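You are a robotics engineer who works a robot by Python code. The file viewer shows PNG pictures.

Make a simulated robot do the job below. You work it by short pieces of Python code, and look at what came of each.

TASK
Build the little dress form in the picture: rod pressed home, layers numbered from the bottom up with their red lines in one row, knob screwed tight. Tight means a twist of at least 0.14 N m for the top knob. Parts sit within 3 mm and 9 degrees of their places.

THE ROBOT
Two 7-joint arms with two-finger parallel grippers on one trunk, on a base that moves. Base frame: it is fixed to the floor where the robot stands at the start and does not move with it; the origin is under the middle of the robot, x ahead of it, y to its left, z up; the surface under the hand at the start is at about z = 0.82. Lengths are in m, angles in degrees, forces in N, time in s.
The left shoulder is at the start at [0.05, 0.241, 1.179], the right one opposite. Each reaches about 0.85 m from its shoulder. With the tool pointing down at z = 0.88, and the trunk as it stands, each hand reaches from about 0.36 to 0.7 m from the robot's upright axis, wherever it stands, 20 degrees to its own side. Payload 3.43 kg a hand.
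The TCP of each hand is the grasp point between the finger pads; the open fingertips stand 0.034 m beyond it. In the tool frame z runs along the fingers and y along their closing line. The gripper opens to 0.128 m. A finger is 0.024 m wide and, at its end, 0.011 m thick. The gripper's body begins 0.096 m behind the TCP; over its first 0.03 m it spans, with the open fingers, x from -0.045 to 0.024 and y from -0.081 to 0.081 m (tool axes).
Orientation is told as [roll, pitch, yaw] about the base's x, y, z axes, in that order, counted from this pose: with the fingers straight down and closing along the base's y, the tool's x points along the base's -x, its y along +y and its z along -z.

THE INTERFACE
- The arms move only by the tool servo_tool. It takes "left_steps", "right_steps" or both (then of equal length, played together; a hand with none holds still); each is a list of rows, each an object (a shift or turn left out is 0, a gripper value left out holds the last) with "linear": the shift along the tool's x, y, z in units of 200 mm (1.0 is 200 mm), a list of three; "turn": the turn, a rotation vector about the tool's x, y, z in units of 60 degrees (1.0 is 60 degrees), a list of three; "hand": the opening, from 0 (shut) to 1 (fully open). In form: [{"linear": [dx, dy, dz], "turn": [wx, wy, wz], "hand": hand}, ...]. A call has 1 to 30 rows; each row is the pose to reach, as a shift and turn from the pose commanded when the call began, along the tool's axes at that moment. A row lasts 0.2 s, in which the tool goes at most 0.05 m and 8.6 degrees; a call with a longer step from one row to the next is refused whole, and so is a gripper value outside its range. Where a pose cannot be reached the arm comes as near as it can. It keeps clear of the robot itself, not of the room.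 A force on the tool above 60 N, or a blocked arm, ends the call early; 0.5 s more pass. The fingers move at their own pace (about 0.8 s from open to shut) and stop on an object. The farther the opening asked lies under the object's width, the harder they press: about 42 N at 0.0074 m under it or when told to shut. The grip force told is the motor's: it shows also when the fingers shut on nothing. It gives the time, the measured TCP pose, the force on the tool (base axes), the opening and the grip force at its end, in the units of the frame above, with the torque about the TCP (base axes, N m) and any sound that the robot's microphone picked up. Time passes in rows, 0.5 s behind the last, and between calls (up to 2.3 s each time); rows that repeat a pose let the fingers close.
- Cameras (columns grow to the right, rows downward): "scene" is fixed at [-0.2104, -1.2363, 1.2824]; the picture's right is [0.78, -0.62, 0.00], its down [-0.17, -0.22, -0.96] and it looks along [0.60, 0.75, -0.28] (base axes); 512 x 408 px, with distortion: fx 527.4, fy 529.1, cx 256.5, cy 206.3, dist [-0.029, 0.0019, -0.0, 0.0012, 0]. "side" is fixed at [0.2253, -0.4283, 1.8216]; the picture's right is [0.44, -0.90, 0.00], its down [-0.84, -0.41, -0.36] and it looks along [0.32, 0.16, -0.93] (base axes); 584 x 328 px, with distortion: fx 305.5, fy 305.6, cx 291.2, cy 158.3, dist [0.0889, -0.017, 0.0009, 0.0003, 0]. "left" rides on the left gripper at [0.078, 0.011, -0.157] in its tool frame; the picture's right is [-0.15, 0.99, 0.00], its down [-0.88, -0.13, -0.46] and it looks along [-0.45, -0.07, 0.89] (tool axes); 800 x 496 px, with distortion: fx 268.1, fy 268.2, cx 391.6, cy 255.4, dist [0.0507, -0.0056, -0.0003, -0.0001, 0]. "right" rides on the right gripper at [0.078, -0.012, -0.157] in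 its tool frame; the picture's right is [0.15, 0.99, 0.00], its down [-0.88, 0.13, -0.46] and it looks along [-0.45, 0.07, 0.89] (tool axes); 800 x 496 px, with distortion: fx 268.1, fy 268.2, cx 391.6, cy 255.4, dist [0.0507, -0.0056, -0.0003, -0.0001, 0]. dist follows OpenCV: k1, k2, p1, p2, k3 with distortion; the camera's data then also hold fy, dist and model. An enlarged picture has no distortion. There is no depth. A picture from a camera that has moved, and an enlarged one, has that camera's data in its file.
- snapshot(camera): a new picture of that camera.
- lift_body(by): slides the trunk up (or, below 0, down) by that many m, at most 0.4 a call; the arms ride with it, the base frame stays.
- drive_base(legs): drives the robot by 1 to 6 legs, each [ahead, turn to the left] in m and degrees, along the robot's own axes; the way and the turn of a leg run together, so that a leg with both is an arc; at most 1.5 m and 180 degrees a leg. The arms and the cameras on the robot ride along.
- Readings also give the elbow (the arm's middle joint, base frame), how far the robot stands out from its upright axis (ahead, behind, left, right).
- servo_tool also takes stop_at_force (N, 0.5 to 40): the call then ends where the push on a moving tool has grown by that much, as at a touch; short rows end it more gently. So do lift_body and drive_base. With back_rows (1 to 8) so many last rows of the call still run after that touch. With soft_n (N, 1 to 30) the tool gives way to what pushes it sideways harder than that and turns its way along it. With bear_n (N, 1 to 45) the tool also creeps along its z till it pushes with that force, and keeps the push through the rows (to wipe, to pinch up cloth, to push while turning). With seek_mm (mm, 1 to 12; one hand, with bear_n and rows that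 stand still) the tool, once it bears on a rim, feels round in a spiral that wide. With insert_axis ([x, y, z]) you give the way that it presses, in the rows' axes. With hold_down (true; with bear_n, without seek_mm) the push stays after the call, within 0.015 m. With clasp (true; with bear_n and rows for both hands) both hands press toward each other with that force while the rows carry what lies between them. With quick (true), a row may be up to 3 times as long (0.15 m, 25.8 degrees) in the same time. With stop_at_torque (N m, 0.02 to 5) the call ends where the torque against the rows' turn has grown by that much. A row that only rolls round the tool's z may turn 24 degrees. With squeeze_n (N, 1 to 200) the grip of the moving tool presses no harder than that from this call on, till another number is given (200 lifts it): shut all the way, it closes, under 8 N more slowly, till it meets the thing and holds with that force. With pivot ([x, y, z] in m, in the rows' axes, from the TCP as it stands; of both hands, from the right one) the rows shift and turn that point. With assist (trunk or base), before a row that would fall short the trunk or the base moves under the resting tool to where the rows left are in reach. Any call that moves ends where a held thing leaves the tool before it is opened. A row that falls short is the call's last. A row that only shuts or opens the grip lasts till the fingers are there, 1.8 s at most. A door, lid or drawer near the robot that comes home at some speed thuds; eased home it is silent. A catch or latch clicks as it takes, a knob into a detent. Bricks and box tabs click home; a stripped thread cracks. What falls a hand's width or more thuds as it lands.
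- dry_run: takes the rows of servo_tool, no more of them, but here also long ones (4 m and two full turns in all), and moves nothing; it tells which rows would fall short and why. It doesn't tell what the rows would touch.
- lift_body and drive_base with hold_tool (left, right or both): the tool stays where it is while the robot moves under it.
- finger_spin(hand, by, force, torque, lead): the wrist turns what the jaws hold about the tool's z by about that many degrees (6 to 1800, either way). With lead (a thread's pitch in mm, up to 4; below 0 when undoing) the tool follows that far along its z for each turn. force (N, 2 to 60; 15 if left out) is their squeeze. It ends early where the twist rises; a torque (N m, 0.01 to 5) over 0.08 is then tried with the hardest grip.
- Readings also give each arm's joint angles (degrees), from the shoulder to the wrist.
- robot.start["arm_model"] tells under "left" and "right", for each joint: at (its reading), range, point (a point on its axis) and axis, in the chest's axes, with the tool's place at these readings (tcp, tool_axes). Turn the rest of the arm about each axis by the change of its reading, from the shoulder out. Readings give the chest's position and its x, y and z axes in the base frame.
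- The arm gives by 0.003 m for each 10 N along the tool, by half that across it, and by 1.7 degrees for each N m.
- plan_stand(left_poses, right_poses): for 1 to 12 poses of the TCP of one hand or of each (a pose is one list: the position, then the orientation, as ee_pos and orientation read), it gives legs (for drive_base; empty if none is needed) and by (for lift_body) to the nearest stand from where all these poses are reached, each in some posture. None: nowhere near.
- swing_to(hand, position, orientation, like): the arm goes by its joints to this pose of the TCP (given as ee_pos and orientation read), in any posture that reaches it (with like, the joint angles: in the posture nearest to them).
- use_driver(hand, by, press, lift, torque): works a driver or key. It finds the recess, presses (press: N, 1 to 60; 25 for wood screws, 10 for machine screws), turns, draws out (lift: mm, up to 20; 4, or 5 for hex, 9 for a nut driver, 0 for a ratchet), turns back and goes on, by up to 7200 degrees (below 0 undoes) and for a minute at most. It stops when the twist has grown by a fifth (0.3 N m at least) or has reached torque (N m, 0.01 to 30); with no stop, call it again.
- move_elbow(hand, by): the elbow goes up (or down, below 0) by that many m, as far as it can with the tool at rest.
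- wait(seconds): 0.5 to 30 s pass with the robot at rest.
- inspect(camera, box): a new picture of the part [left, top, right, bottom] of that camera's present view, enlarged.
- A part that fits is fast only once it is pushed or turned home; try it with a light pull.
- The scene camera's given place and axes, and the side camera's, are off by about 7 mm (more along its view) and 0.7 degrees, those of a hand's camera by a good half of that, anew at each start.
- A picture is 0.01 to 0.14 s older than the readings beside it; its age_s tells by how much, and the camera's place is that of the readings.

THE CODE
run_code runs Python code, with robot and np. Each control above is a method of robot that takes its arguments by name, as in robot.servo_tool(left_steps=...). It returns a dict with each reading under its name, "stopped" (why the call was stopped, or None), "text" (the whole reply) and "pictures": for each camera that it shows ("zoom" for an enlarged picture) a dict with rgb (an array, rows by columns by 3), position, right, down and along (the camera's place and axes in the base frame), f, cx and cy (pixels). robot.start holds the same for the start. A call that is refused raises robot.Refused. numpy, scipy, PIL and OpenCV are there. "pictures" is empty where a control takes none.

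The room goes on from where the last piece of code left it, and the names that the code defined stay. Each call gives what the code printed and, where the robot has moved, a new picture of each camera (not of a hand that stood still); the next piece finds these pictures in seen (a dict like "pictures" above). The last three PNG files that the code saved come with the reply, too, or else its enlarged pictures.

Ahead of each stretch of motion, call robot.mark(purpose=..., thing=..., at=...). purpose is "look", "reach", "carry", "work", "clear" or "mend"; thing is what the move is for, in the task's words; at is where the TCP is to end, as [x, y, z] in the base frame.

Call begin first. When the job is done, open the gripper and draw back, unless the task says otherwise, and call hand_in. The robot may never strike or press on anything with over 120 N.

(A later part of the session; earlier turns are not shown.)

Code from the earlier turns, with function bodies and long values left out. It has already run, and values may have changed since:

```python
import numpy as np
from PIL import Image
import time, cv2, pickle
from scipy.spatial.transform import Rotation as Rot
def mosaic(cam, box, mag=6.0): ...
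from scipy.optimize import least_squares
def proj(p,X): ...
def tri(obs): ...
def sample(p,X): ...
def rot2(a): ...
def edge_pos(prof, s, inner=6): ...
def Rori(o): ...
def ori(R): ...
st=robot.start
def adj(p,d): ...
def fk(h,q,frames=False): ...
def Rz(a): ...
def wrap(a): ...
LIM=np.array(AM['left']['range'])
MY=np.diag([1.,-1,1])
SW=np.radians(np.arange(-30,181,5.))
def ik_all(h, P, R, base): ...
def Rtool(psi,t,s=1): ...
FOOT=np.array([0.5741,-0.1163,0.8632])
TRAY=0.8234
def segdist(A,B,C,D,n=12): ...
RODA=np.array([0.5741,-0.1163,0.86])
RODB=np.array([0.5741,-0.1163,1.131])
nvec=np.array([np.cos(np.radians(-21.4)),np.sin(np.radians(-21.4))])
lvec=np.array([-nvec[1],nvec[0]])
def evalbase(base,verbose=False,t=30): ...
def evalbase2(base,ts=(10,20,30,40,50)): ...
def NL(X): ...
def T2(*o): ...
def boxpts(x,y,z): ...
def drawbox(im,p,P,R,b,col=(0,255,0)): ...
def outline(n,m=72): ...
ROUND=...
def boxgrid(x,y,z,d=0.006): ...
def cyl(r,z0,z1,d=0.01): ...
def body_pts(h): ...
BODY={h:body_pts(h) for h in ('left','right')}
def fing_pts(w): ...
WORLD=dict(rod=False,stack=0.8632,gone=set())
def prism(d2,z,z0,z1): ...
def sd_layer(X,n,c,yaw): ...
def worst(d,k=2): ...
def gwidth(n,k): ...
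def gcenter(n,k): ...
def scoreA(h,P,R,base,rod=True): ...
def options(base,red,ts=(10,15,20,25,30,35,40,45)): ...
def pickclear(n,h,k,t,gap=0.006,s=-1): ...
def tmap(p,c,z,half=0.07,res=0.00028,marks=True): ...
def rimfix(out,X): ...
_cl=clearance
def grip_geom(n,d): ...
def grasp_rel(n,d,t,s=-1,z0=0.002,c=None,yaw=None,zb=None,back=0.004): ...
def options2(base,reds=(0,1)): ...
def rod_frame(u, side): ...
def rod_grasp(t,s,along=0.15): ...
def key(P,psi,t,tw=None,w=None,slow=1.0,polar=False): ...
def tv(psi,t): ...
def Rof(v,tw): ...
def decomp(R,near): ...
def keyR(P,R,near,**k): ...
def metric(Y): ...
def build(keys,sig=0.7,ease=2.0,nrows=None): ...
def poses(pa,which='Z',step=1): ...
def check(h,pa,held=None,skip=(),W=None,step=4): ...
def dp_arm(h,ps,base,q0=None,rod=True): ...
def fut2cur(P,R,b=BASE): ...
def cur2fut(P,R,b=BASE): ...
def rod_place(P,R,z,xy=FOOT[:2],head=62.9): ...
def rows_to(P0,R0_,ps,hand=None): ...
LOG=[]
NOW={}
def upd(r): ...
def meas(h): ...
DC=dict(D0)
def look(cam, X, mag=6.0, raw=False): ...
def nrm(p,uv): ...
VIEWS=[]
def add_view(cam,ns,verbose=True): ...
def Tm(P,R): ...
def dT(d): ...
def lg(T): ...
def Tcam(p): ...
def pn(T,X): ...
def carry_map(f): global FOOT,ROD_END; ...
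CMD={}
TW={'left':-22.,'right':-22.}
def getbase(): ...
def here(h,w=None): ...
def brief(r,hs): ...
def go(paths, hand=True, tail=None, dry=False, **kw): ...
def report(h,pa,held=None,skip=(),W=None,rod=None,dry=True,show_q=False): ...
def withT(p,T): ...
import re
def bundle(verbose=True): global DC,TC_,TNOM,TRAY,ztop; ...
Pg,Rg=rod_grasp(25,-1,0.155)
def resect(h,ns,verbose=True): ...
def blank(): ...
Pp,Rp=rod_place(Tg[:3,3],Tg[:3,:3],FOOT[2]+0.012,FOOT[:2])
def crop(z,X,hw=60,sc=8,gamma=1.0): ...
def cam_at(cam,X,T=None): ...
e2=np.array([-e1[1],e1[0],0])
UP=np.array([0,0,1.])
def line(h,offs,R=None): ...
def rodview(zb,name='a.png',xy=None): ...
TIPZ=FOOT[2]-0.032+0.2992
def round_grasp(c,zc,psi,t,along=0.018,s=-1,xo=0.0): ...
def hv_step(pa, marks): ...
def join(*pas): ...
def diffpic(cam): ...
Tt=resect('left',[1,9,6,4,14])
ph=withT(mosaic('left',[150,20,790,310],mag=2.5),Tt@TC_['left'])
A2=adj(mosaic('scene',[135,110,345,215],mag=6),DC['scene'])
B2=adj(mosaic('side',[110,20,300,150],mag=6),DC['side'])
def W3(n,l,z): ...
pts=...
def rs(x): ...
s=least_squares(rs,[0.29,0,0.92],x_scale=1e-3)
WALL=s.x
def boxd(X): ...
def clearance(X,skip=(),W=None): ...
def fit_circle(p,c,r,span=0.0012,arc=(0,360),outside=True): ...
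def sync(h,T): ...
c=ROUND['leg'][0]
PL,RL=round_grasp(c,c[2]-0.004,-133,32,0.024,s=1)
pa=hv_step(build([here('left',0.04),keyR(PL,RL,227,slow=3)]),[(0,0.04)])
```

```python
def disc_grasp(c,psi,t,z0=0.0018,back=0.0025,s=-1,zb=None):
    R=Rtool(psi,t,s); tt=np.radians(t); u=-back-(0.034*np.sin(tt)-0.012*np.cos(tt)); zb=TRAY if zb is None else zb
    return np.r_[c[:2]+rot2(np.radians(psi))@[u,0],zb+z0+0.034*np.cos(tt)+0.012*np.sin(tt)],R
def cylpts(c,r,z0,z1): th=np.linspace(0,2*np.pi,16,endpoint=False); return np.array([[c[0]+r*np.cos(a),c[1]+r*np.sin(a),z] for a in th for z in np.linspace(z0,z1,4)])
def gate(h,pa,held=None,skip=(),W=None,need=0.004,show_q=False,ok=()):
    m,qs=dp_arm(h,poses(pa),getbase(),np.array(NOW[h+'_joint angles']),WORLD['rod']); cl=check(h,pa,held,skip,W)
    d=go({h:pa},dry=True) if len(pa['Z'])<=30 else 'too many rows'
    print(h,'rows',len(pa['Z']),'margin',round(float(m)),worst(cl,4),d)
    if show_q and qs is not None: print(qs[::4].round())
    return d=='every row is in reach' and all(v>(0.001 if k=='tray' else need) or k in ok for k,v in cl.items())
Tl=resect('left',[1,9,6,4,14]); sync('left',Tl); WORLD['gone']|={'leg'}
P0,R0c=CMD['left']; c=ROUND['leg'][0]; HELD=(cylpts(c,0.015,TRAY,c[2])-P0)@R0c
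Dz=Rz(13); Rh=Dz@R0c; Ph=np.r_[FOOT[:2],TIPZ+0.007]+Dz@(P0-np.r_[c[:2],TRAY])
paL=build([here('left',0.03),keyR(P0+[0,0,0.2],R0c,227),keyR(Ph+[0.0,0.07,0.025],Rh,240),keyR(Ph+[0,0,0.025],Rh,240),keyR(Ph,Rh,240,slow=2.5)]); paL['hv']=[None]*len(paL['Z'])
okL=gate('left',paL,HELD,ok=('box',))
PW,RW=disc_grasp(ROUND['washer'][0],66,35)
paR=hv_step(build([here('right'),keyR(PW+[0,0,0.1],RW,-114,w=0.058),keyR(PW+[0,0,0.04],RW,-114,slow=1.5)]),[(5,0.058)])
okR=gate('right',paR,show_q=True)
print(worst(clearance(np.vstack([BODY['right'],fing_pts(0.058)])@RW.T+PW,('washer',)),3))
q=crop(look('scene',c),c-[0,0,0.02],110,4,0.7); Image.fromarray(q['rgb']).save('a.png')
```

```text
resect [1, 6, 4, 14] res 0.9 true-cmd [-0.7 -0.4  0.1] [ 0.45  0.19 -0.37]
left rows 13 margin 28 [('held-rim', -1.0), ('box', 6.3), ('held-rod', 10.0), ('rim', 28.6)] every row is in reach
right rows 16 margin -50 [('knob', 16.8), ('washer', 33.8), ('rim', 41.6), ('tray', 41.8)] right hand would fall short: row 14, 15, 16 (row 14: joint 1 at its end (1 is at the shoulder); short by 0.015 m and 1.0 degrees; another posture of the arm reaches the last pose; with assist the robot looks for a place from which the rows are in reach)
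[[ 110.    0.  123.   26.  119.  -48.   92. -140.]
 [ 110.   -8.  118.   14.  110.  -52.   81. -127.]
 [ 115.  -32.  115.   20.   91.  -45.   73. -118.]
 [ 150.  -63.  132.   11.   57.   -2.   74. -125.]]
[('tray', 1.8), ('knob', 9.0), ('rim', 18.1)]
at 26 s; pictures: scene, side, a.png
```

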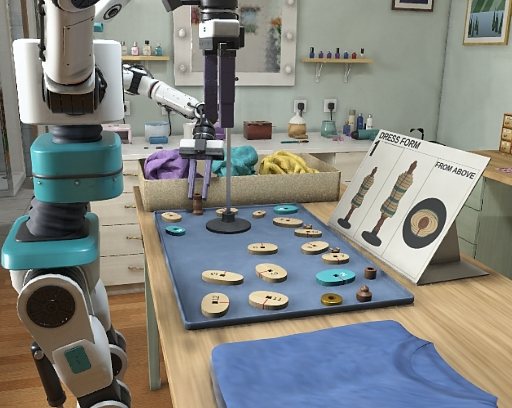

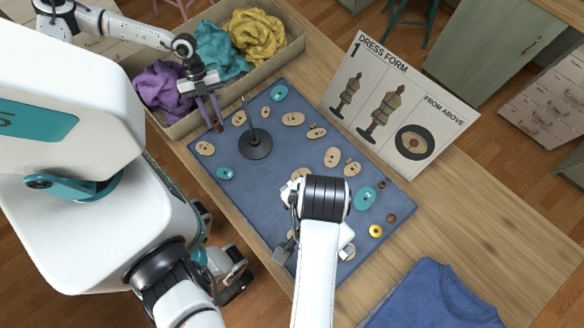

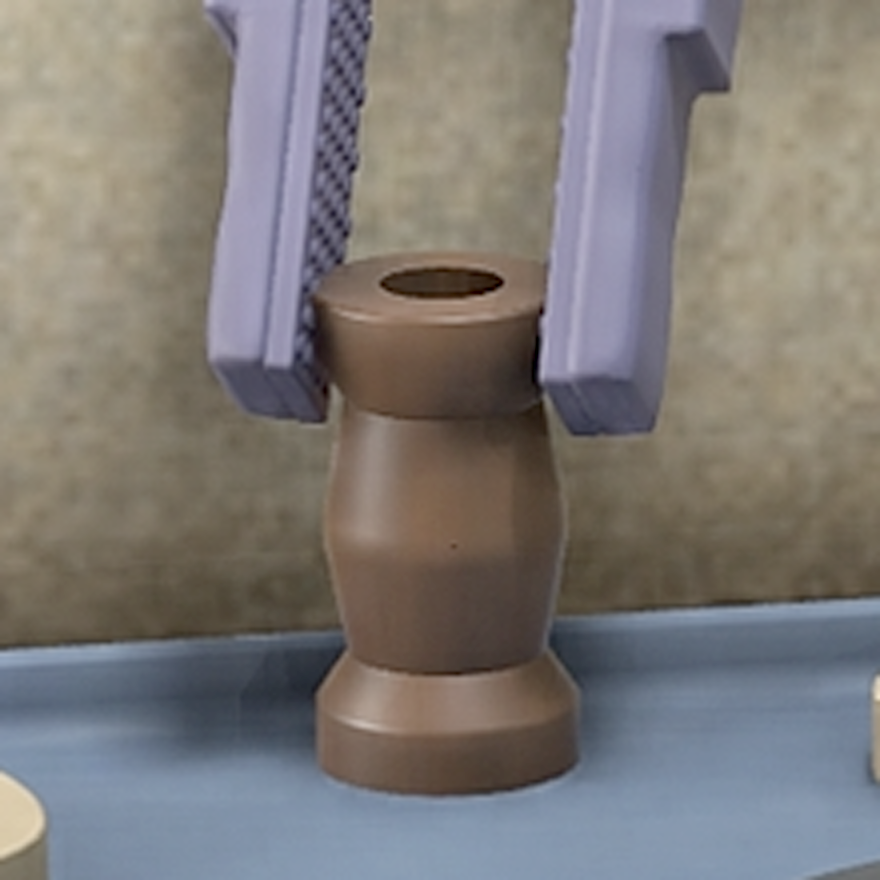

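```python
def to_chest(P,R,b=None):
    b=b or getbase(); M=Rz(-b[2]); return M@(P-np.array([b[0],b[1],b[3]])),M@R
def jac(h,q):
    P,R,pts,axs=fk(h,q,True); return P,R,np.vstack([np.cross(axs,P-pts).T,axs.T])
def sim_arm(h,ps,q0,wt=np.ones(7),sub=2):
    q=np.array(q0,float); out=[]
    for P,R in ps:
        Pc,Rc_=to_chest(P,R)
        for it in range(4):
            p,r,J=jac(h,q); e=np.r_[Pc-p,Rot.from_matrix(Rc_@r.T).as_rotvec()]
            Wi=np.diag(1/wt); q=q+np.degrees(Wi@J.T@np.linalg.solve(J@Wi@J.T+1e-5*np.eye(6),e))
        out.append(q.copy())
    return np.array(out)
def swivel(h,q):
    P,R,pts,axs=fk(h,q,True); S_,E_,W_=pts[1],pts[3],pts[5]
    if h=='right': S_,E_,W_=MY@S_,MY@E_,MY@W_
    a=(W_-S_)/np.linalg.norm(W_-S_); dn=np.array([0,0,-1.]); dn-=a*(dn@a); dn/=np.linalg.norm(dn); return np.degrees(np.arctan2((E_-S_)@np.cross(a,dn),(E_-S_)@dn))
def slerp_poses(a,b,n=30):
    rv=Rot.from_matrix(b[1]@a[1].T).as_rotvec(); return [(a[0]+(b[0]-a[0])*u,Rot.from_rotvec(rv*u).as_matrix()@a[1]) for u in np.linspace(0,1,n)]
for a,b in zip(LOG[2:-1],LOG[3:]):
    A_=(np.array(a['left_ee_pos']),Rori(a['left_orientation'])); B_=(np.array(b['left_ee_pos']),Rori(b['left_orientation']))
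    q=sim_arm('left',slerp_poses(A_,B_),a['left_joint angles'])[-1]
    print(b['time'],'swivel',swivel('left',a['left_joint angles']).round(),'->',swivel('left',b['left_joint angles']).round(),'min-norm',swivel('left',q).round(),b['left_joint angles'])
for psi in (40,52,66,80):
    P,R=disc_grasp(ROUND['washer'][0],psi,35); m,q=scoreA('right',P,R,getbase()); print(psi,m[6:30:2].round(),worst(clearance(np.vstack([BODY['right'],fing_pts(0.056)])@R.T+P,('washer','tray')),2))
    P,R=disc_grasp(FOOT,psi,35,zb=1.14); m,q=scoreA('right',P,R,getbase(),False); print('   top',m[6:30:2].round())
    P,R=disc_grasp(FOOT,psi,35,zb=0.925); m,q=scoreA('right',P,R,getbase(),False); print('   low',m[6:30:2].round())
print(np.degrees(SW[6:30:2]))
```

```text
9.5 swivel 101.0 -> 120.0 min-norm 110.0 [103.5, -6.2, -119.8, 110.0, -111.7, 68.5, 124.3]
11.8 swivel 120.0 -> 121.0 min-norm 120.0 [99.5, -8.2, -123.9, 107.2, -115.5, 66.2, 126.0]
16.3 swivel 121.0 -> 92.0 min-norm 93.0 [78.1, 60.6, -89.9, 106.0, -34.1, 49.7, 100.7]
19.6 swivel 92.0 -> 93.0 min-norm 93.0 [72.4, 59.4, -90.4, 103.7, -34.1, 47.9, 94.5]
20.8 swivel 93.0 -> 93.0 min-norm 93.0 [71.6, 59.3, -90.0, 103.2, -33.3, 48.0, 93.4]
23.8 swivel 93.0 -> 96.0 min-norm 98.0 [80.5, 67.1, -96.5, 109.8, -66.7, 67.7, 101.3]
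26.4 swivel 96.0 -> 99.0 min-norm 97.0 [81.7, 65.4, -102.0, 111.2, -68.2, 62.1, 104.1]
40 [ 5.  8. 13. 18. 23. 28. 34. 40. 45. 46. 46. 44.] [('rim', 5.5), ('knob', 8.7)]
   top [-23. -18. -12.  -5.   2.  10.  18.  27.  31.  31.  31.  31.]
   low [-50. -50. -50. -50.  25.  25.  25.  25.  25.  25.  25.  25.]
52 [ 2.  5.  9. 13. 18. 22. 27. 32. 35. 35. 35. 35.] [('knob', 10.9), ('rim', 11.0)]
   top [-22. -16.  -9.  -2.   6.  14.  22.  30.  36.  36.  36.  36.]
   low [-50. -50. -50.  19.  26.  30.  30.  30.  30.  30.  30.  30.]
66 [ 2.  4.  6.  9. 13. 16. 19. 19. 19. 19. 19. 19.] [('knob', 9.7), ('rim', 18.1)]
   top [-21. -14.  -7.   0.   8.  16.  23.  31.  39.  43.  43.  43.]
   low [-50. -50. -50.  18.  25.  33.  37.  37.  37.  37.  37.  33.]
80 [-99. -99. -99. -99. -99. -99. -99. -99. -99. -99. -99. -99.] [('knob', 4.0), ('rim', 12.1)]
   top [-21. -15.  -8.  -1.   7.  14.  21.  28.  35.  42.  47.  44.]
   low [-50. -50.   8.  15.  22.  29.  37.  44.  45.  45.  43.  33.]
[  0.  10.  20.  30.  40.  50.  60.  70.  80.  90. 100. 110.]
at 26 s; pictures: none, as the robot has not moved
```

```python
def fkw(h,q):
    b=getbase(); P,R,pts,axs=fk(h,q,True); M=Rz(b[2]); o=np.array([b[0],b[1],b[3]]); return M@P+o,M@R,pts@M.T+o
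def q_at(h,P,R,sw):
    q,El,W=ik_all(h,P,R,getbase()); return q[np.abs(np.degrees(SW)-sw).argmin(),0]
def predict(h,ps,q0=None,verbose=True):
    qs=sim_arm(h,ps,NOW[h+'_joint angles'] if q0 is None else q0); m=np.minimum(qs-LIM[:,0],LIM[:,1]-qs); i=np.unravel_index(m.argmin(),m.shape)
    pts=np.array([fkw(h,q)[2] for q in qs]); top=RODB*[1,1,0]+[0,0,TIPZ]
    dr=min(segdist(pts[:,3],pts[:,5],RODA,top).min(),segdist(pts[:,1],pts[:,3],RODA,top).min())
    out=dict(margin=round(m.min()),joint=i[1]+1,row=i[0],arm_rod=round(dr,3),elbow_z=round(pts[:,3,2].min(),2),sw=round(swivel(h,qs[-1])),q=qs[-1].round().astype(int).tolist(),step=round(np.abs(np.diff(qs,axis=0)).max()) if len(qs)>1 else 0)
    if verbose: print(out)
    return qs,out
PW,RW=disc_grasp(ROUND['washer'][0],52,35); Phov=PW+[0,0,0.10]
Pt,Rt=disc_grasp(FOOT,60,35,zb=TIPZ+0.008)
for sw in (60,75,85,95):
    q1=q_at('right',Phov,RW,sw); print(sw,q1.round())
    q0=np.array(NOW['right_joint angles']); tr=[fkw('right',q0+(q1-q0)*u) for u in np.linspace(0,1,8)]
    print('   ',[t[0].round(2).tolist() for t in tr])
    pa=build([keyR(Phov,RW,-128,w=0.05),keyR(PW,RW,-128),keyR(PW+[0,0,0.08],RW,-128),keyR(Pt+[-0.02,-0.08,0.025],Rt,-120),keyR(Pt,Rt,-120),keyR(Pt-[0,0,0.21],Rt,-120)])
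    predict('right',poses(pa),q1)
```

```text
60 [ 43.  60. -25.  65. -84.  95. -80.]
    [[0.33, -0.42, 1.19], [0.35, -0.48, 1.2], [0.36, -0.53, 1.19], [0.36, -0.58, 1.16], [0.38, -0.61, 1.12], [0.4, -0.63, 1.06], [0.43, -0.63, 1.01], [0.47, -0.61, 0.96]]
{'margin': 14, 'joint': np.int64(6), 'row': np.int64(13), 'arm_rod': np.float64(0.15), 'elbow_z': np.float64(1.05), 'sw': 55, 'q': [53, 24, -59, 111, -112, 78, -10], 'step': 9}
75 [ 54.  66. -47.  65. -72.  87. -81.]
    [[0.33, -0.42, 1.19], [0.35, -0.47, 1.19], [0.35, -0.53, 1.18], [0.36, -0.57, 1.15], [0.38, -0.6, 1.11], [0.4, -0.62, 1.06], [0.43, -0.62, 1.0], [0.47, -0.61, 0.96]]
{'margin': 24, 'joint': np.int64(6), 'row': np.int64(13), 'arm_rod': np.float64(0.15), 'elbow_z': np.float64(1.1), 'sw': 68, 'q': [64, 28, -71, 111, -106, 68, -6], 'step': 9}
85 [ 65.  69. -66.  65. -63.  82. -83.]
    [[0.33, -0.42, 1.19], [0.34, -0.47, 1.19], [0.35, -0.52, 1.18], [0.36, -0.57, 1.14], [0.38, -0.59, 1.1], [0.4, -0.61, 1.05], [0.43, -0.61, 1.0], [0.47, -0.61, 0.96]]
{'margin': 32, 'joint': np.int64(4), 'row': np.int64(19), 'arm_rod': np.float64(0.15), 'elbow_z': np.float64(1.15), 'sw': 80, 'q': [75, 30, -84, 111, -101, 58, -3], 'step': 9}
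95 [ 81.  70. -89.  65. -54.  77. -86.]
    [[0.33, -0.42, 1.19], [0.34, -0.47, 1.19], [0.35, -0.52, 1.17], [0.36, -0.56, 1.13], [0.38, -0.58, 1.08], [0.41, -0.59, 1.03], [0.44, -0.6, 0.99], [0.47, -0.61, 0.96]]
{'margin': 32, 'joint': np.int64(4), 'row': np.int64(19), 'arm_rod': np.float64(0.15), 'elbow_z': np.float64(1.18), 'sw': 97, 'q': [90, 30, -101, 111, -93, 44, -1], 'step': 9}
at 26 s; pictures: none, as the robot has not moved
```

```python
lv3=np.r_[lvec,0]
paL=build([here('left',0.03),keyR(P0+[0,0,0.04]-0.004*lv3,R0c,227,slow=1.5),keyR(P0+[0,0,0.24]-0.02*lv3,R0c,227),keyR(Ph+[0.0,0.06,0.02],Rh,240),keyR(Ph+[0,0,0.02],Rh,240),keyR(Ph,Rh,240,slow=2.5)]); paL['hv']=[None]*len(paL['Z'])
if gate('left',paL,HELD,ok=('held-rim',)):
    predict('left',poses(paL))
    robot.mark(purpose='carry',thing='turned leg',at=Ph.tolist())
    r=go({'left':paL})
```

```text
left rows 13 margin 28 [('held-rim', -1.0), ('box', 6.3), ('held-rod', 10.0), ('rim', 28.6)] every row is in reach
{'margin': 28, 'joint': np.int64(6), 'row': np.int64(7), 'arm_rod': np.float64(0.256), 'elbow_z': np.float64(1.19), 'sw': 90, 'q': [114, 41, -86, 97, -49, 82, 144], 'step': 7}
t 29.4 stopped: None chest z 1.2175
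left [ 0.5803 -0.1027  1.2151] err [0.5 2.6 1.5] [-0.4 -0.2  0.2] F [-0.8, -0.3, -0.1] M [0.0, -0.01, 0.01] w 0.0285 15.2 q [114.2, 41.6, -85.7, 97.7, -49.4, 81.5, 143.7] elbow [0.5895, 0.284, 1.3208]
  > left joints allow a turn about the tool's z of: [330.0, -60.0]
at 29 s; pictures: scene, left, side
```

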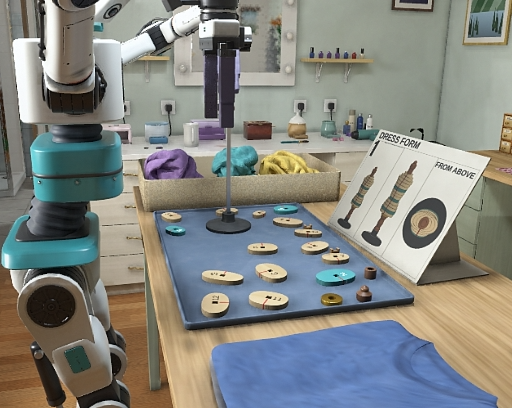

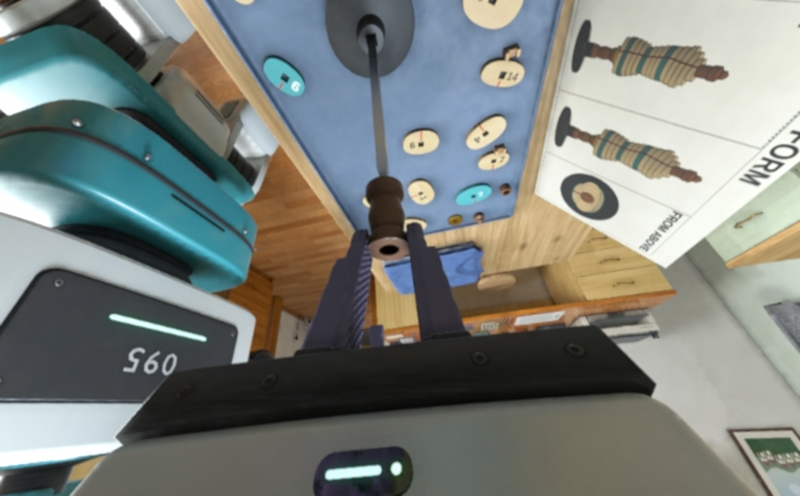

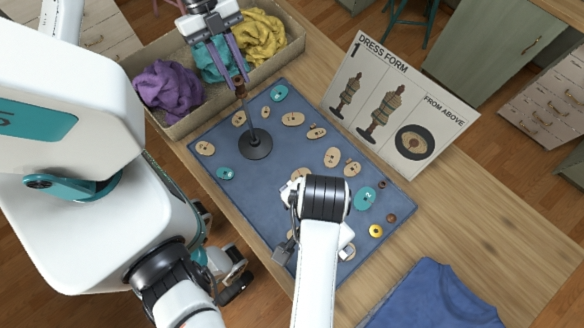

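```python
def ring(im,q,c,r,col=(255,0,0),n=60):
    th=np.linspace(0,2*np.pi,n)
    for a in proj(q,np.c_[c[0]+r*np.cos(th),c[1]+r*np.sin(th),c[2]+0*th]): cv2.circle(im,(int(round(a[0])),int(round(a[1]))),1,col,-1)
Tt=resect('left',[6,14,9,4,7,2,3]); Th=Tt@TC_['left']
top0=Tt[:3,3]+Tt[:3,:3]@(R0c.T@(ROUND['leg'][0]-P0)); print('expected top',top0)
zl=cam_at('left',top0-[0,0,0.03],Th); zs=look('side',top0-[0,0,0.03])
cl_,rl_,_=fit_circle(zl,top0,0.0074,0.002); cs_,rs_,_=fit_circle(zs,top0,0.0074,0.002); print(cl_,rl_,cs_,rs_)
top=tri([(zl,proj(zl,cl_)),(zs,proj(zs,cs_))]); print('top',top,(top[:2]-FOOT[:2])*1000)
ims=[]
for z,hw,sc in ((cam_at('left',top0-[0,0,0.045],Th),(150,240),2),(zs,(75,120),4)):
    z=z if z is zs else withT(mosaic('left',[340,110,440,270],mag=6),Th)
    q=crop(z,top0-[0,0,0.045],(160,320) if z is not zs else (80,160),2 if z is not zs else 4,0.6); im=q['rgb']
    for dz,rr in ((0,0.0074),(0,0.015),(-0.0597,0.015)): ring(im,q,top+[0,0,dz],rr)
    drawbox(im,q,np.r_[FOOT[:2],TIPZ-0.2992],Rz(-27.1),((-0.005,0.005),(-0.005,0.005),(0,0.278)),(255,255,0)); ring(im,q,np.r_[FOOT[:2],TIPZ],0.002,(0,255,0),20); ims.append(im)
Image.fromarray(np.hstack(ims)).save('a.png')
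```

```text
resect [6, 14, 9, 4, 7, 2, 3] res 0.5 true-cmd [1.1 2.7 1.1] [-0.3  -0.25  0.23]
expected top [ 0.57518719 -0.11326316  1.19823673]
[ 0.57434735 -0.11353684  1.19823673] 0.007470581002797711 [ 0.57502839 -0.1126982   1.19823673] 0.007448118357858179
top [ 0.5747717  -0.11293272  1.19869938] [0.78251457 2.87494904]
at 29 s; pictures: a.png
```

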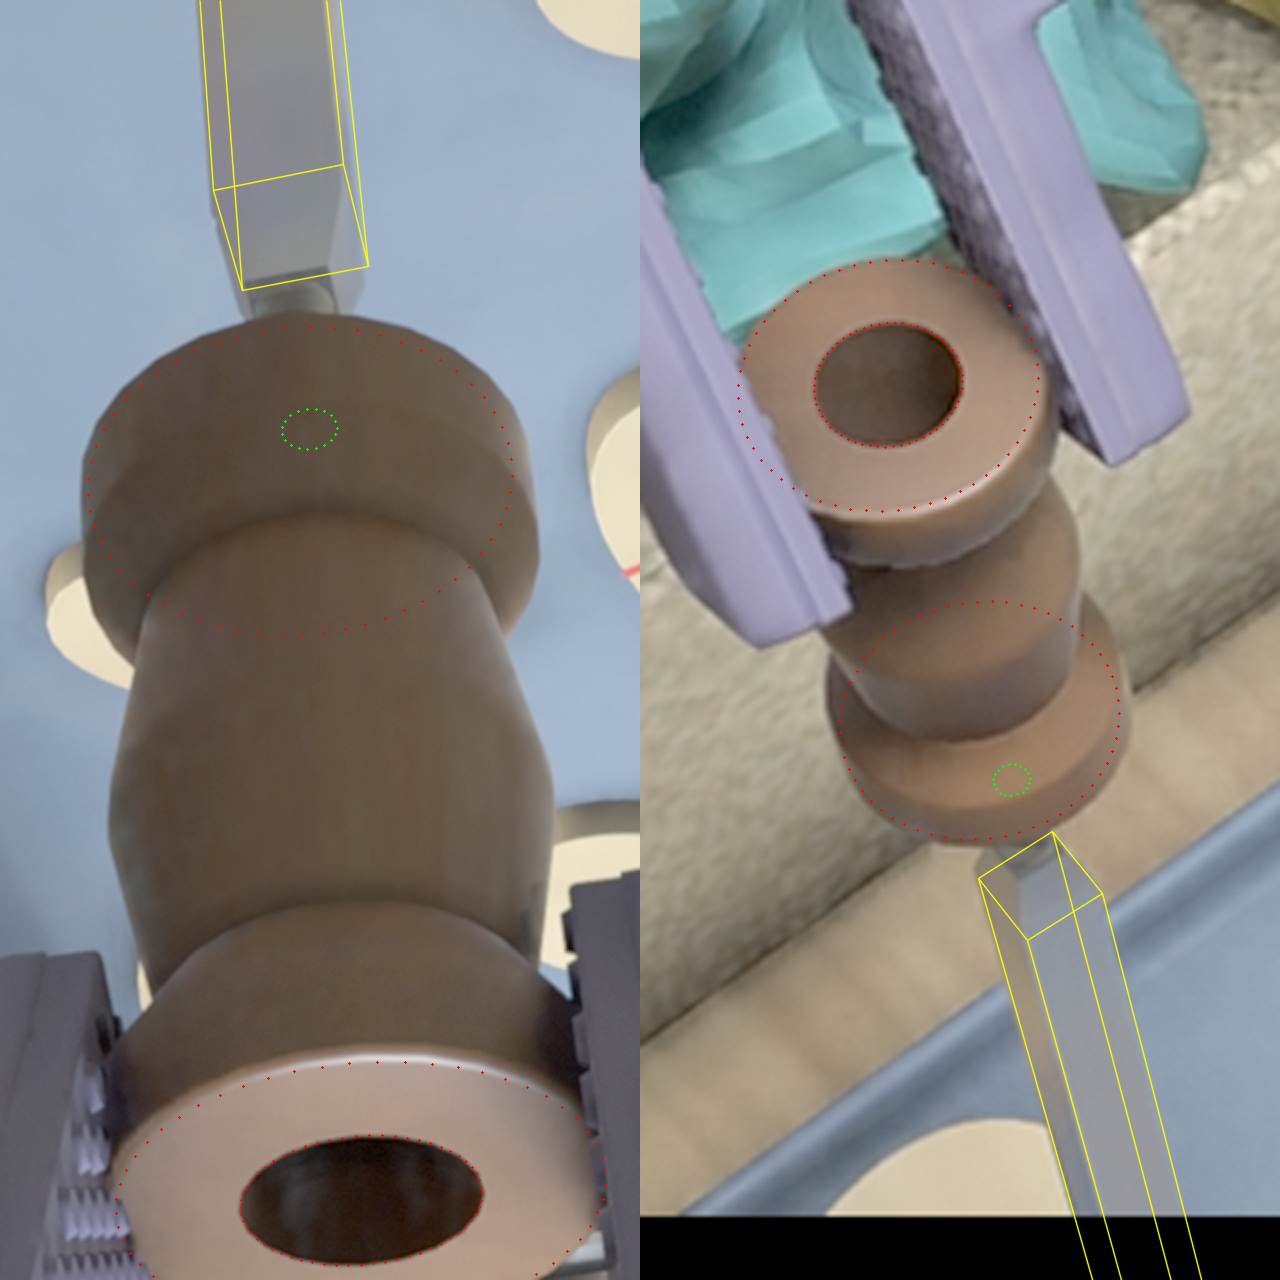

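```python
def rv(R): return Rot.from_matrix(R).as_rotvec()
def RV(v): return Rot.from_rotvec(v).as_matrix()
stop_i=[i for i,x in enumerate(LOG) if x['stopped']][0]
eps=rv(Rg.T@VIEWS[-1]['true'][:3,:3])+rv(Rp.T@Rori(LOG[stop_i]['left_orientation']))+Rtool(-135,32,1).T@np.radians([0.11,-0.13,0.17])+rv(RL.T@Tl[:3,:3])
print('eps',np.degrees(eps).round(2))
Rreal=CMD['left'][1]@RV(-eps); print('true - real cmd',np.degrees(rv(Tt[:3,:3]@Rreal.T)).round(2))
CMD['left']=(Tt[:3,3].copy(),Rreal)
def sync(h,T): CMD[h]=(T[:3,3].copy(),CMD[h][1])
_go=go
def go(paths,**kw):
    r=_go(paths,**kw)
    if not kw.get('dry') and r['stopped']:
        m=re.search(r'row (\d+)',r['stopped'])
        for h,pa in paths.items():
            y=pa['Z'][min(int(m.group(1))-1,len(pa['Z'])-1)] if m else pa['Z'][-1]
            CMD[h]=(meas(h)[0],Rof(y[3:5],y[5])); TW[h]=y[5]
    return r
def thread(h,cor,drop,first=0.005,R=None,force=6,tail=None):
    ds=[first*0.4,first]+list(np.linspace(first,drop-0.004,int(np.ceil((drop-0.004-first)/0.02))+1)[1:])+[drop-0.002,drop]
    offs=[cor*0.7-ds[0]*UP]+[cor-d*UP for d in ds[1:]]
    return go({h:line(h,offs,R)},stop_at_force=force)
AX=FOOT[:2]-0.0005*e2[:2]; cor=np.r_[AX-top[:2],0]; drop=(top[2]-0.0597)-FOOT[2]+0.002; print(cor,drop)
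zc0=CMD['left'][0][2]
robot.mark(purpose='carry',thing='turned leg',at=(CMD['left'][0]+cor-drop*UP).tolist())
r=thread('left',cor,drop); print('went down',zc0-NOW['left_ee_pos'][2])
```

```text
eps [ 0.69  0.44 -0.19]
true - real cmd [0.42 0.13 0.03]
[-0.00101029 -0.00332006  0.        ] 0.27785989719620796
t 41.7 stopped: stopped in row 18 (left hand): the force on the tool changed by as much as was asked; the commanded pose now lies on the row's line, as far along as the tool got chest z 1.2177
left [ 0.5774 -0.1063  0.941 ] err [0. 0. 0.] [0. 0. 0.] F [2.2, -3.4, 0.7] M [-0.14, -0.04, 0.01] w 0.0272 16.0 q [87.5, 45.0, -101.4, 108.1, -73.9, 52.7, 136.7] elbow [0.5982, 0.2934, 1.2035]
  > left joints allow a turn about the tool's z of: [310.0, -70.0]
  > stopped in row 18 (left hand): the force on the tool changed by as much as was asked; the commanded pose now lies on the row's line, as far along as the tool got
went down 0.27367527151138493
at 42 s; pictures: scene, left, side
```

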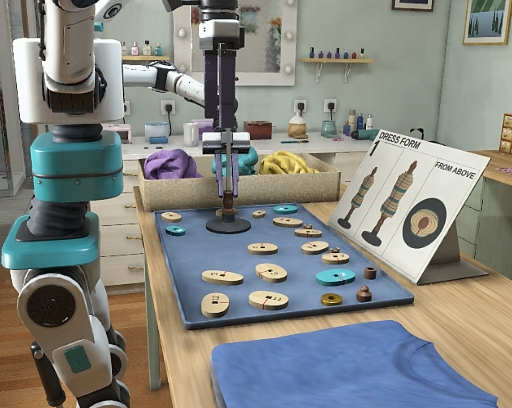

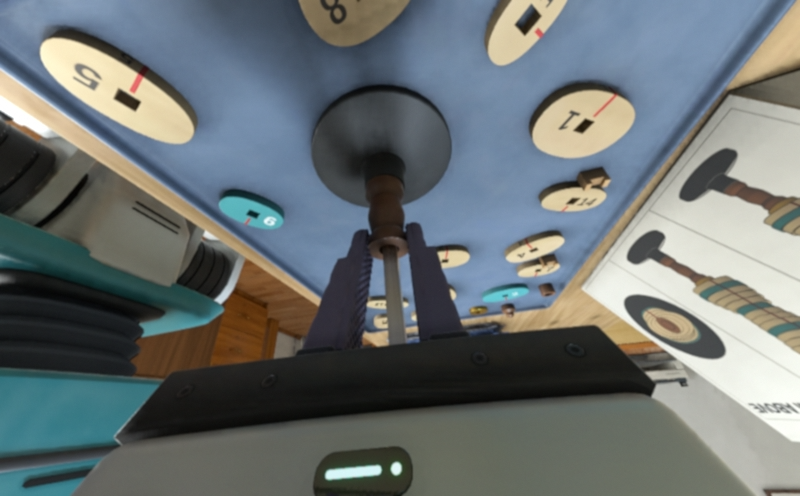

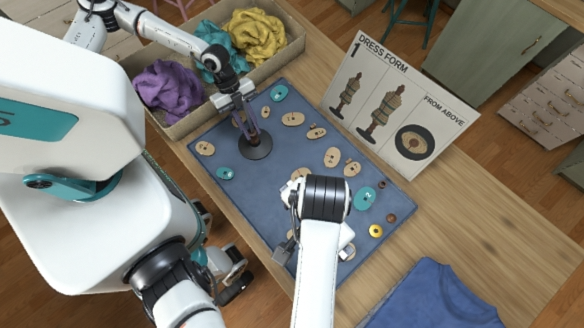

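```python
def sideview(zc,hh=110,hw=110,sc=4,cam='scene',name='a.png',rings=()):
    X=np.r_[FOOT[:2],zc]; q=crop(look(cam,X),X,(hw,hh),sc,0.7); im=q['rgb']
    for z,r_ in rings: ring(im,q,np.r_[FOOT[:2],z],r_,n=40)
    if name: Image.fromarray(im).save(name)
    return im
a=sideview(0.875,150,160,3,rings=[(FOOT[2],0.0165),(TRAY,0.06),(FOOT[2]+0.06,0.0155)],name=None)
b=sideview(0.85,150,160,3,'side',rings=[(FOOT[2],0.0165),(TRAY+0.006,0.06)],name=None)
Image.fromarray(np.hstack([a,b])).save('a.png')
Tt=resect('left',[1,5,6,14,15,4]); print(Tt[:3,3])
```

```text
resect [1, 5, 6, 14, 15, 4] res 3.1 true-cmd [ 1.4  1.  -1.7] [0.3  0.34 0.12]
[ 0.57882581 -0.10530492  0.93927581]
at 42 s; pictures: a.png
```

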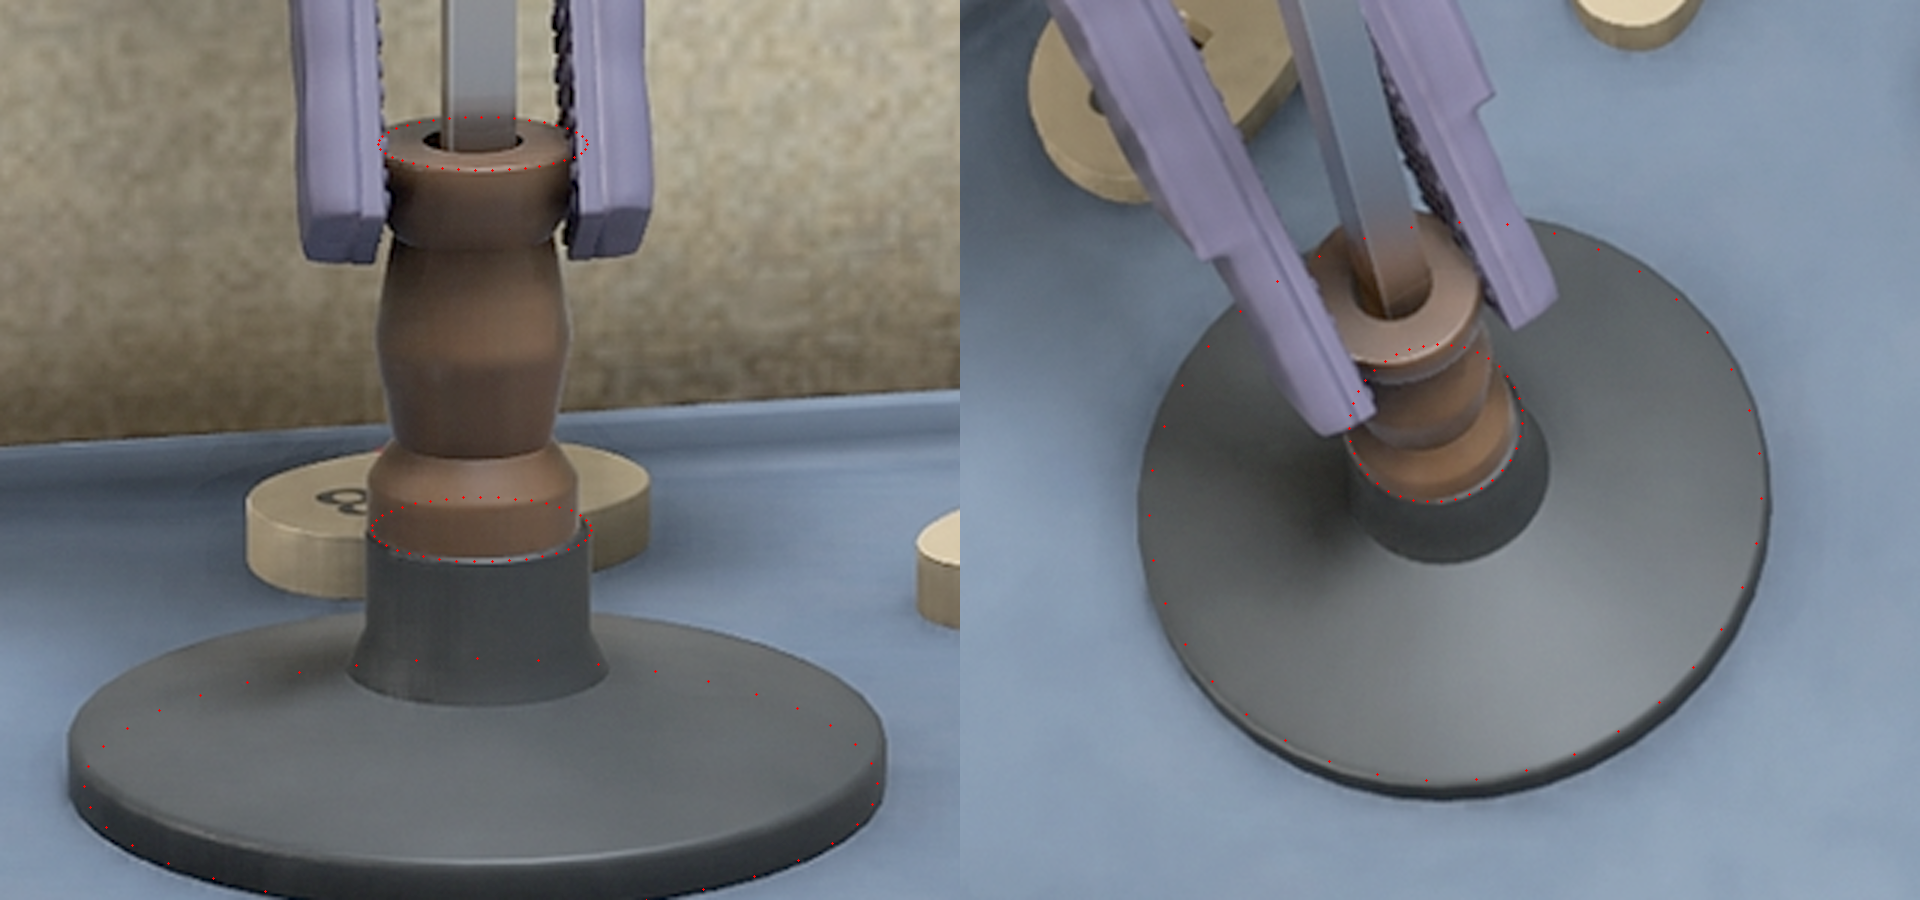

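```python
WORLD['stack']=0.9231
sync('left',Tt); CMD['left']=(CMD['left'][0],Rot.from_rotvec(0.6*rv(Tt[:3,:3]@CMD['left'][1].T)).as_matrix()@CMD['left'][1])
def release(h,w,keys,dwell=2):
    a=line(h,[0*UP]*dwell); a['hv']=[w/0.128]+[None]*(dwell-1); a['Y']=a['Y'][-1:].copy(); a['Y'][:,6]=w
    return join(a,build([here(h,w)]+keys))
P0,R0c=CMD['left']; PARK=W3(0.60,0.37,1.09)
pa=release('left',0.05,[keyR(P0-0.09*R0c[:,2],R0c,240),keyR(PARK,R0c,240)])
if gate('left',pa,ok=('foot',)):
    predict('left',poses(pa))
    robot.mark(purpose='clear',thing='turned leg',at=PARK.tolist())
    r=go({'left':pa})
    PW,RW=disc_grasp(ROUND['washer'][0],52,35); Phov=PW+[0,0,0.09]; q1=q_at('right',Phov,RW,85)
    robot.mark(purpose='reach',thing='brass washer',at=PW.tolist())
    r=upd(robot.swing_to(hand='right',position=Phov.tolist(),orientation=ori(RW).tolist(),like=q1.tolist()))
    CMD['right']=(Phov.copy(),RW.copy()); TW['right']=-128; brief(r,['right'])
```

```text
left rows 11 margin 28 [('foot', 2.9), ('rod', 16.9), ('tray', 80.8), ('box', 94.9)] every row is in reach
{'margin': 23, 'joint': np.int64(6), 'row': np.int64(10), 'arm_rod': np.float64(0.138), 'elbow_z': np.float64(1.2), 'sw': 86, 'q': [101, 72, -92, 91, -55, 92, 105], 'step': 6}
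t 44.7 stopped: None chest z 1.2147
left [0.6932 0.1256 1.0915] err [-0.4  0.   1.5] [-0.1  0.   0.1] F [0.8, -0.4, -0.2] M [-0.04, -0.03, 0.01] w 0.0504 0.1 q [102.9, 71.8, -92.6, 90.9, -54.3, 92.0, 104.9] elbow [0.5204, 0.4133, 1.2417]
  > left joints allow a turn about the tool's z of: [280.0, -70.0]
t 47.9 stopped: None chest z 1.2242
right [ 0.4653 -0.6117  0.949 ] err [-0.6  0.6 -0.9] [ 0.1 -0.2 -0.2] F [0.2, 0.3, -0.2] M [0.02, -0.04, 0.02] w 0.1281 0.0 q [60.4, 68.0, -61.4, 64.2, -64.9, 81.3, -84.4] elbow [0.1295, -0.5593, 1.1689]
at 48 s; pictures: scene, right, left, side
```

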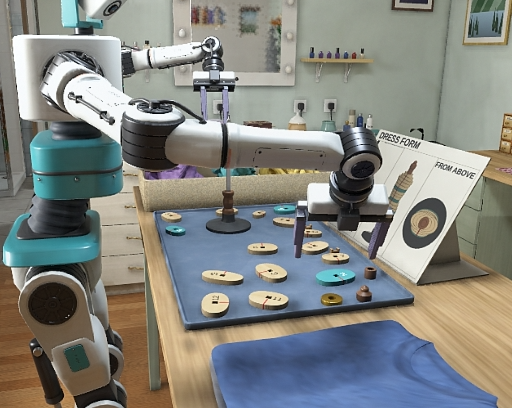

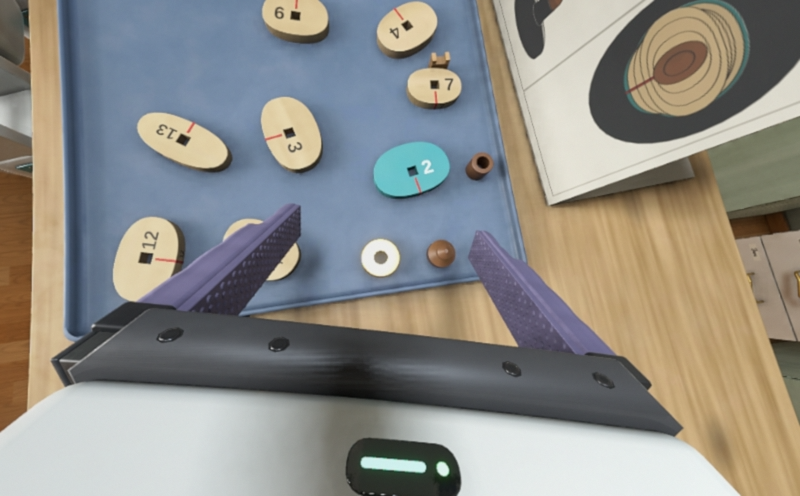

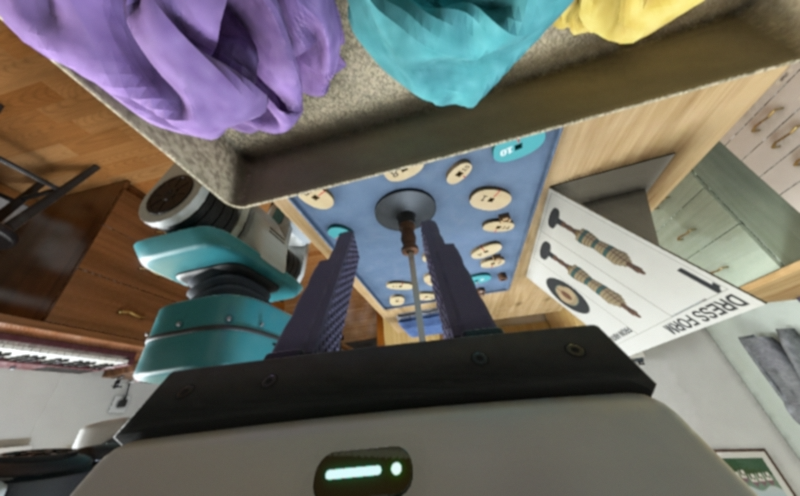

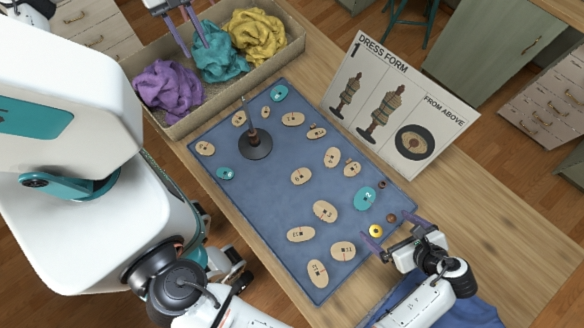

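```python
add_view('right',[2,3,4,7,9,12,13]); carry_map(bundle()); Tt=VIEWS[-1]['true']; print('true-cmd',((Tt[:3,3]-CMD['right'][0])*1000).round(1),np.degrees(rv(Tt[:3,:3]@CMD['right'][1].T)).round(2))
Th=Tt@TC_['right']; ims=[]
for k,r_ in (('washer',0.0074),('neck',0.0074),('knob',0.0155)):
    c=ROUND[k][0].copy()
    if k=='knob': c[2]=TRAY+0.0135
    o=[]
    for cam in ('right','side'):
        z=cam_at(cam,c,Th if cam=='right' else None); cc,rr,e=fit_circle(z,c,r_,0.0015); o.append((z,proj(z,cc))); print(k,cam,cc.round(4),round(rr,4),round(e,3))
    X=tri(o); print(k,X.round(4)); q=crop(o[0][0],c,200,1); ring(q['rgb'],q,X,rr); ims.append(q['rgb'])
Image.fromarray(np.hstack(ims)).save('a.png'); print(ROUND,FOOT,TRAY)
```

```text
right 2 [-0.1  0.4] -0.3 10.77 True
right 3 [0.1 0.3] -0.2 10.74 True
right 4 [-0.2 -0. ] -0.1 10.76 True
right 7 [-0.2  0.2] 0.4 10.64 True
right 9 [ 0.1 -0.2] 0.2 10.61 True
right 12 [0.1 0.6] -0.0 10.98 True
right 13 [0.2 0.5] -0.3 10.8 True
scene 14 0.11 
side 15 0.12 
left 8 0.09 [0.1 0.2 0.9]
right 8 0.05 [-0.4  0.2  0.2]
left 13 0.08 [ 0.3  0.2 -0.2]
right 11 0.06 [0.2 0.  1. ]
left 7 0.08 [-0.3  0.8  0.7]
right 7 0.12 [-0.3  0.9  0.1]
z 0.8344 +- 0.0003 shift [-0.16  0.15  0.07] g [-0.35  0.73 -0.01] sd eye [0.23 0.29 0.54]
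true-cmd [ 0.  -0.1 -1.1] [ 0.17 -0.16 -0.08]
washer right [ 0.4734 -0.602   0.8324] 0.0075 0.026
washer side [ 0.4734 -0.6022  0.8324] 0.0074 0.038
washer [ 0.4733 -0.6021  0.8328]
neck right [ 0.6259 -0.5691  0.8426] 0.0075 0.02
neck side [ 0.6256 -0.5696  0.8426] 0.0074 0.06
neck [ 0.6251 -0.5694  0.8438]
knob right [ 0.5322 -0.6322  0.8369] 0.015 0.03
knob side [ 0.5322 -0.6324  0.8369] 0.0149 0.051
knob [ 0.5319 -0.6322  0.8379]
{'leg': (array([0.56735075, 0.03012839, 0.88317312]), 0.015), 'washer': (array([ 0.4731238 , -0.60236461,  0.83241261]), 0.021), 'neck': (array([ 0.62491647, -0.56911013,  0.84261261]), 0.0128), 'knob': (array([ 0.53310669, -0.63172929,  0.85271261]), 0.0155)} [ 0.57387965 -0.11578096  0.86321261] 0.8234126073613722
at 48 s; pictures: a.png
```

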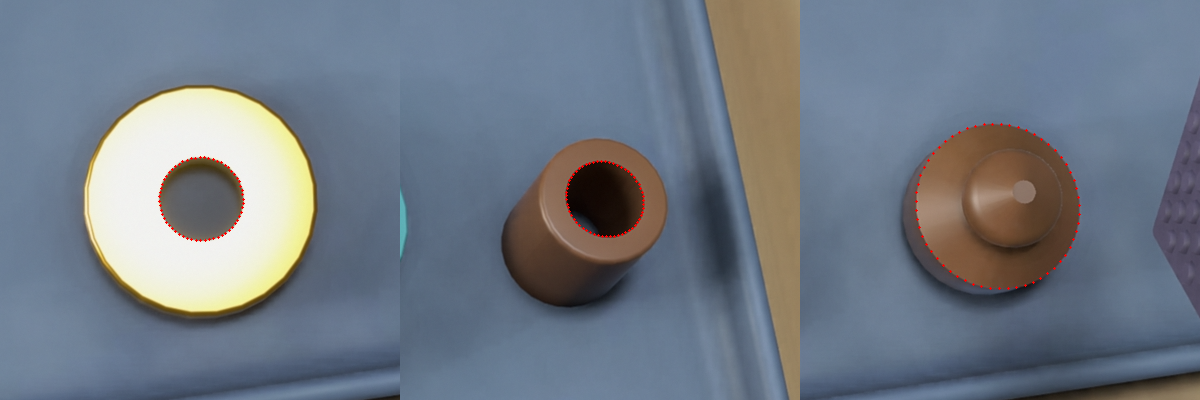

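```python
ROUND['washer']=(np.array([0.4734,-0.6021,0.8328]),0.021); ROUND['neck']=(np.array([0.6252,-0.5693,0.8436]),0.0128); ROUND['knob']=(np.array([0.5319,-0.6322,0.8530]),0.0152)
sync('right',Tt); TIPZ=1.1312; WORLD['rodtop']=TIPZ+0.001
def dwell(h,P,R,tw,w,hv):
    psi,t,tw=decomp(R,tw); y=np.r_[P,tv(psi,t),tw,w]; Z=np.tile(y,(len(hv),1)); return dict(Z=Z,Y=np.r_[y,1][None],hv=list(hv))
def carry_path(Pg,Rg,twg,Ph,Rh,twh,w,polar=True,lift=0.06,frac=0.55,side=None):
    d=Ph-Pg; dist=np.linalg.norm(d[:2]); k0=keyR(Pg,Rg,twg,w=w); k1=keyR(Pg+lift*UP,Rg,twg,slow=1.3); k3=keyR(Ph+0.014*UP,Rh,twh,polar=polar)
    back=min(0.12,dist*0.85); Pv=np.r_[Ph[:2]-d[:2]/dist*back,Ph[2]+0.008]
    if side is not None: Pv=Pv+side
    f=max(frac,1-back/dist*0.35) if dist>0.2 else 0.8
    dps=(k3['tw']-k1['tw'])+float(wrap(k3['psi']-k1['psi']-(k3['tw']-k1['tw'])))
    if polar: k2=key(Pv,k1['psi']+f*dps,k1['t']+f*(k3['t']-k1['t']),k1['tw']+f*(k3['tw']-k1['tw']),polar=True)
    else:
        v=tv(k1['psi'],k1['t'])*(1-f)+f*tv(k3['psi'],k3['t']); k2=key(Pv,np.degrees(np.arctan2(v[0],-v[1])),np.linalg.norm(v),k1['tw']+f*(k3['tw']-k1['tw']))
    pa=build([k0,k1,k2,k3,keyR(Ph,Rh,twh,slow=3,polar=polar)],sig=0.6); pa['hv']=[None]*len(pa['Z']); return pa
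c=ROUND['washer'][0]; PW,RW=disc_grasp(c,52,35); HELD=(cylpts(c,0.021,TRAY,c[2])-PW)@RW
a=hv_step(build([here('right',0.1),keyR(PW+0.04*UP,RW,-128,w=0.056,slow=2.5),keyR(PW,RW,-128,slow=3)]),[(0,0.056)])
Dz=Rz(10); Ph=np.r_[AX,TIPZ+0.005]+Dz@(PW-np.r_[c[:2],TRAY]); Rh=Dz@RW
b=carry_path(PW,RW,-128,Ph,Rh,-118,0.042)
print(len(a['Z']),worst(check('right',a,skip=('washer',)),3),len(b['Z']),worst(check('right',b,HELD,skip=('washer',)),4))
pa=join(a,dwell('right',PW,RW,-128,0.042,[None,0,0]),b); predict('right',poses(pa)); print(go({'right':pa},dry=True))
dn=build([keyR(Ph,Rh,-118,w=0.058),keyR(Ph-(TIPZ+0.005-0.9231)*UP,Rh,-118)]); print(worst(check('right',dn),3))
```

```text
8 [('tray', 1.8), ('knob', 10.4), ('rim', 11.5)] 18 [('tray', 1.8), ('held-rim', 12.7), ('rim', 12.9), ('held-rod', 13.9)]
{'margin': 31, 'joint': np.int64(6), 'row': np.int64(23), 'arm_rod': np.float64(0.277), 'elbow_z': np.float64(1.13), 'sw': 75, 'q': [92, 25, -66, 105, -80, 79, -3], 'step': 9}
every row is in reach
[('foot', 8.2), ('rod', 17.0), ('box', 167.6)]
at 48 s; pictures: scene, side
```

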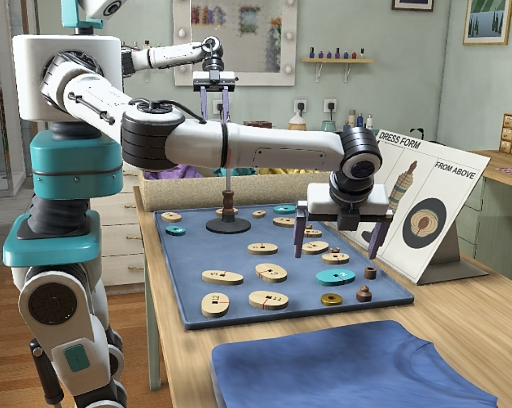

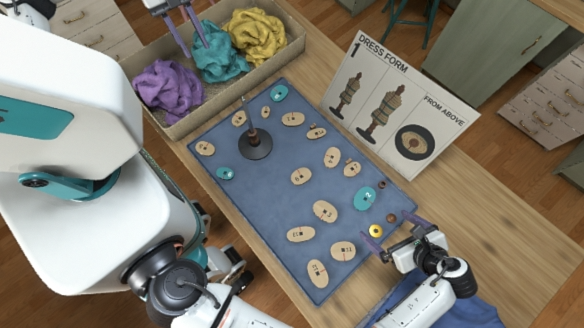

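```python
robot.mark(purpose='reach',thing='brass washer',at=PW.tolist())
r=go({'right':join(a,dwell('right',PW,RW,-128,0.042,[None,0,0]))},squeeze_n=20)
if 0.036<r['right_width']<0.044 and not r['stopped']:
    WORLD['gone']|={'washer'}
    robot.mark(purpose='carry',thing='brass washer',at=Ph.tolist())
    r=go({'right':b})
```

```text
t 53.5 stopped: None chest z 1.224
right [ 0.4677 -0.6118  0.861 ] err [ 1.8 -0.1  1.1] [-0.   0.3 -0. ] F [1.0, -0.2, -0.2] M [-0.05, -0.03, -0.04] w 0.0414 16.9 q [52.6, 62.0, -62.3, 55.7, -64.4, 74.7, -92.9] elbow [0.1474, -0.5528, 1.1334]
  > right joints allow a turn about the tool's z of: [270.0, -80.0]
t 57.6 stopped: None chest z 1.221
right [ 0.5674 -0.1267  1.1729] err [-0.6  0.3  0.2] [ 0.  -0.1  0. ] F [-0.5, -0.1, -0.8] M [0.04, 0.0, 0.01] w 0.0414 16.9 q [92.3, 25.4, -65.6, 104.4, -79.3, 78.8, -2.9] elbow [0.3459, -0.4692, 1.2426]
  > right joints allow a turn about the tool's z of: [180.0, -170.0]
at 58 s; pictures: scene, right, side
```

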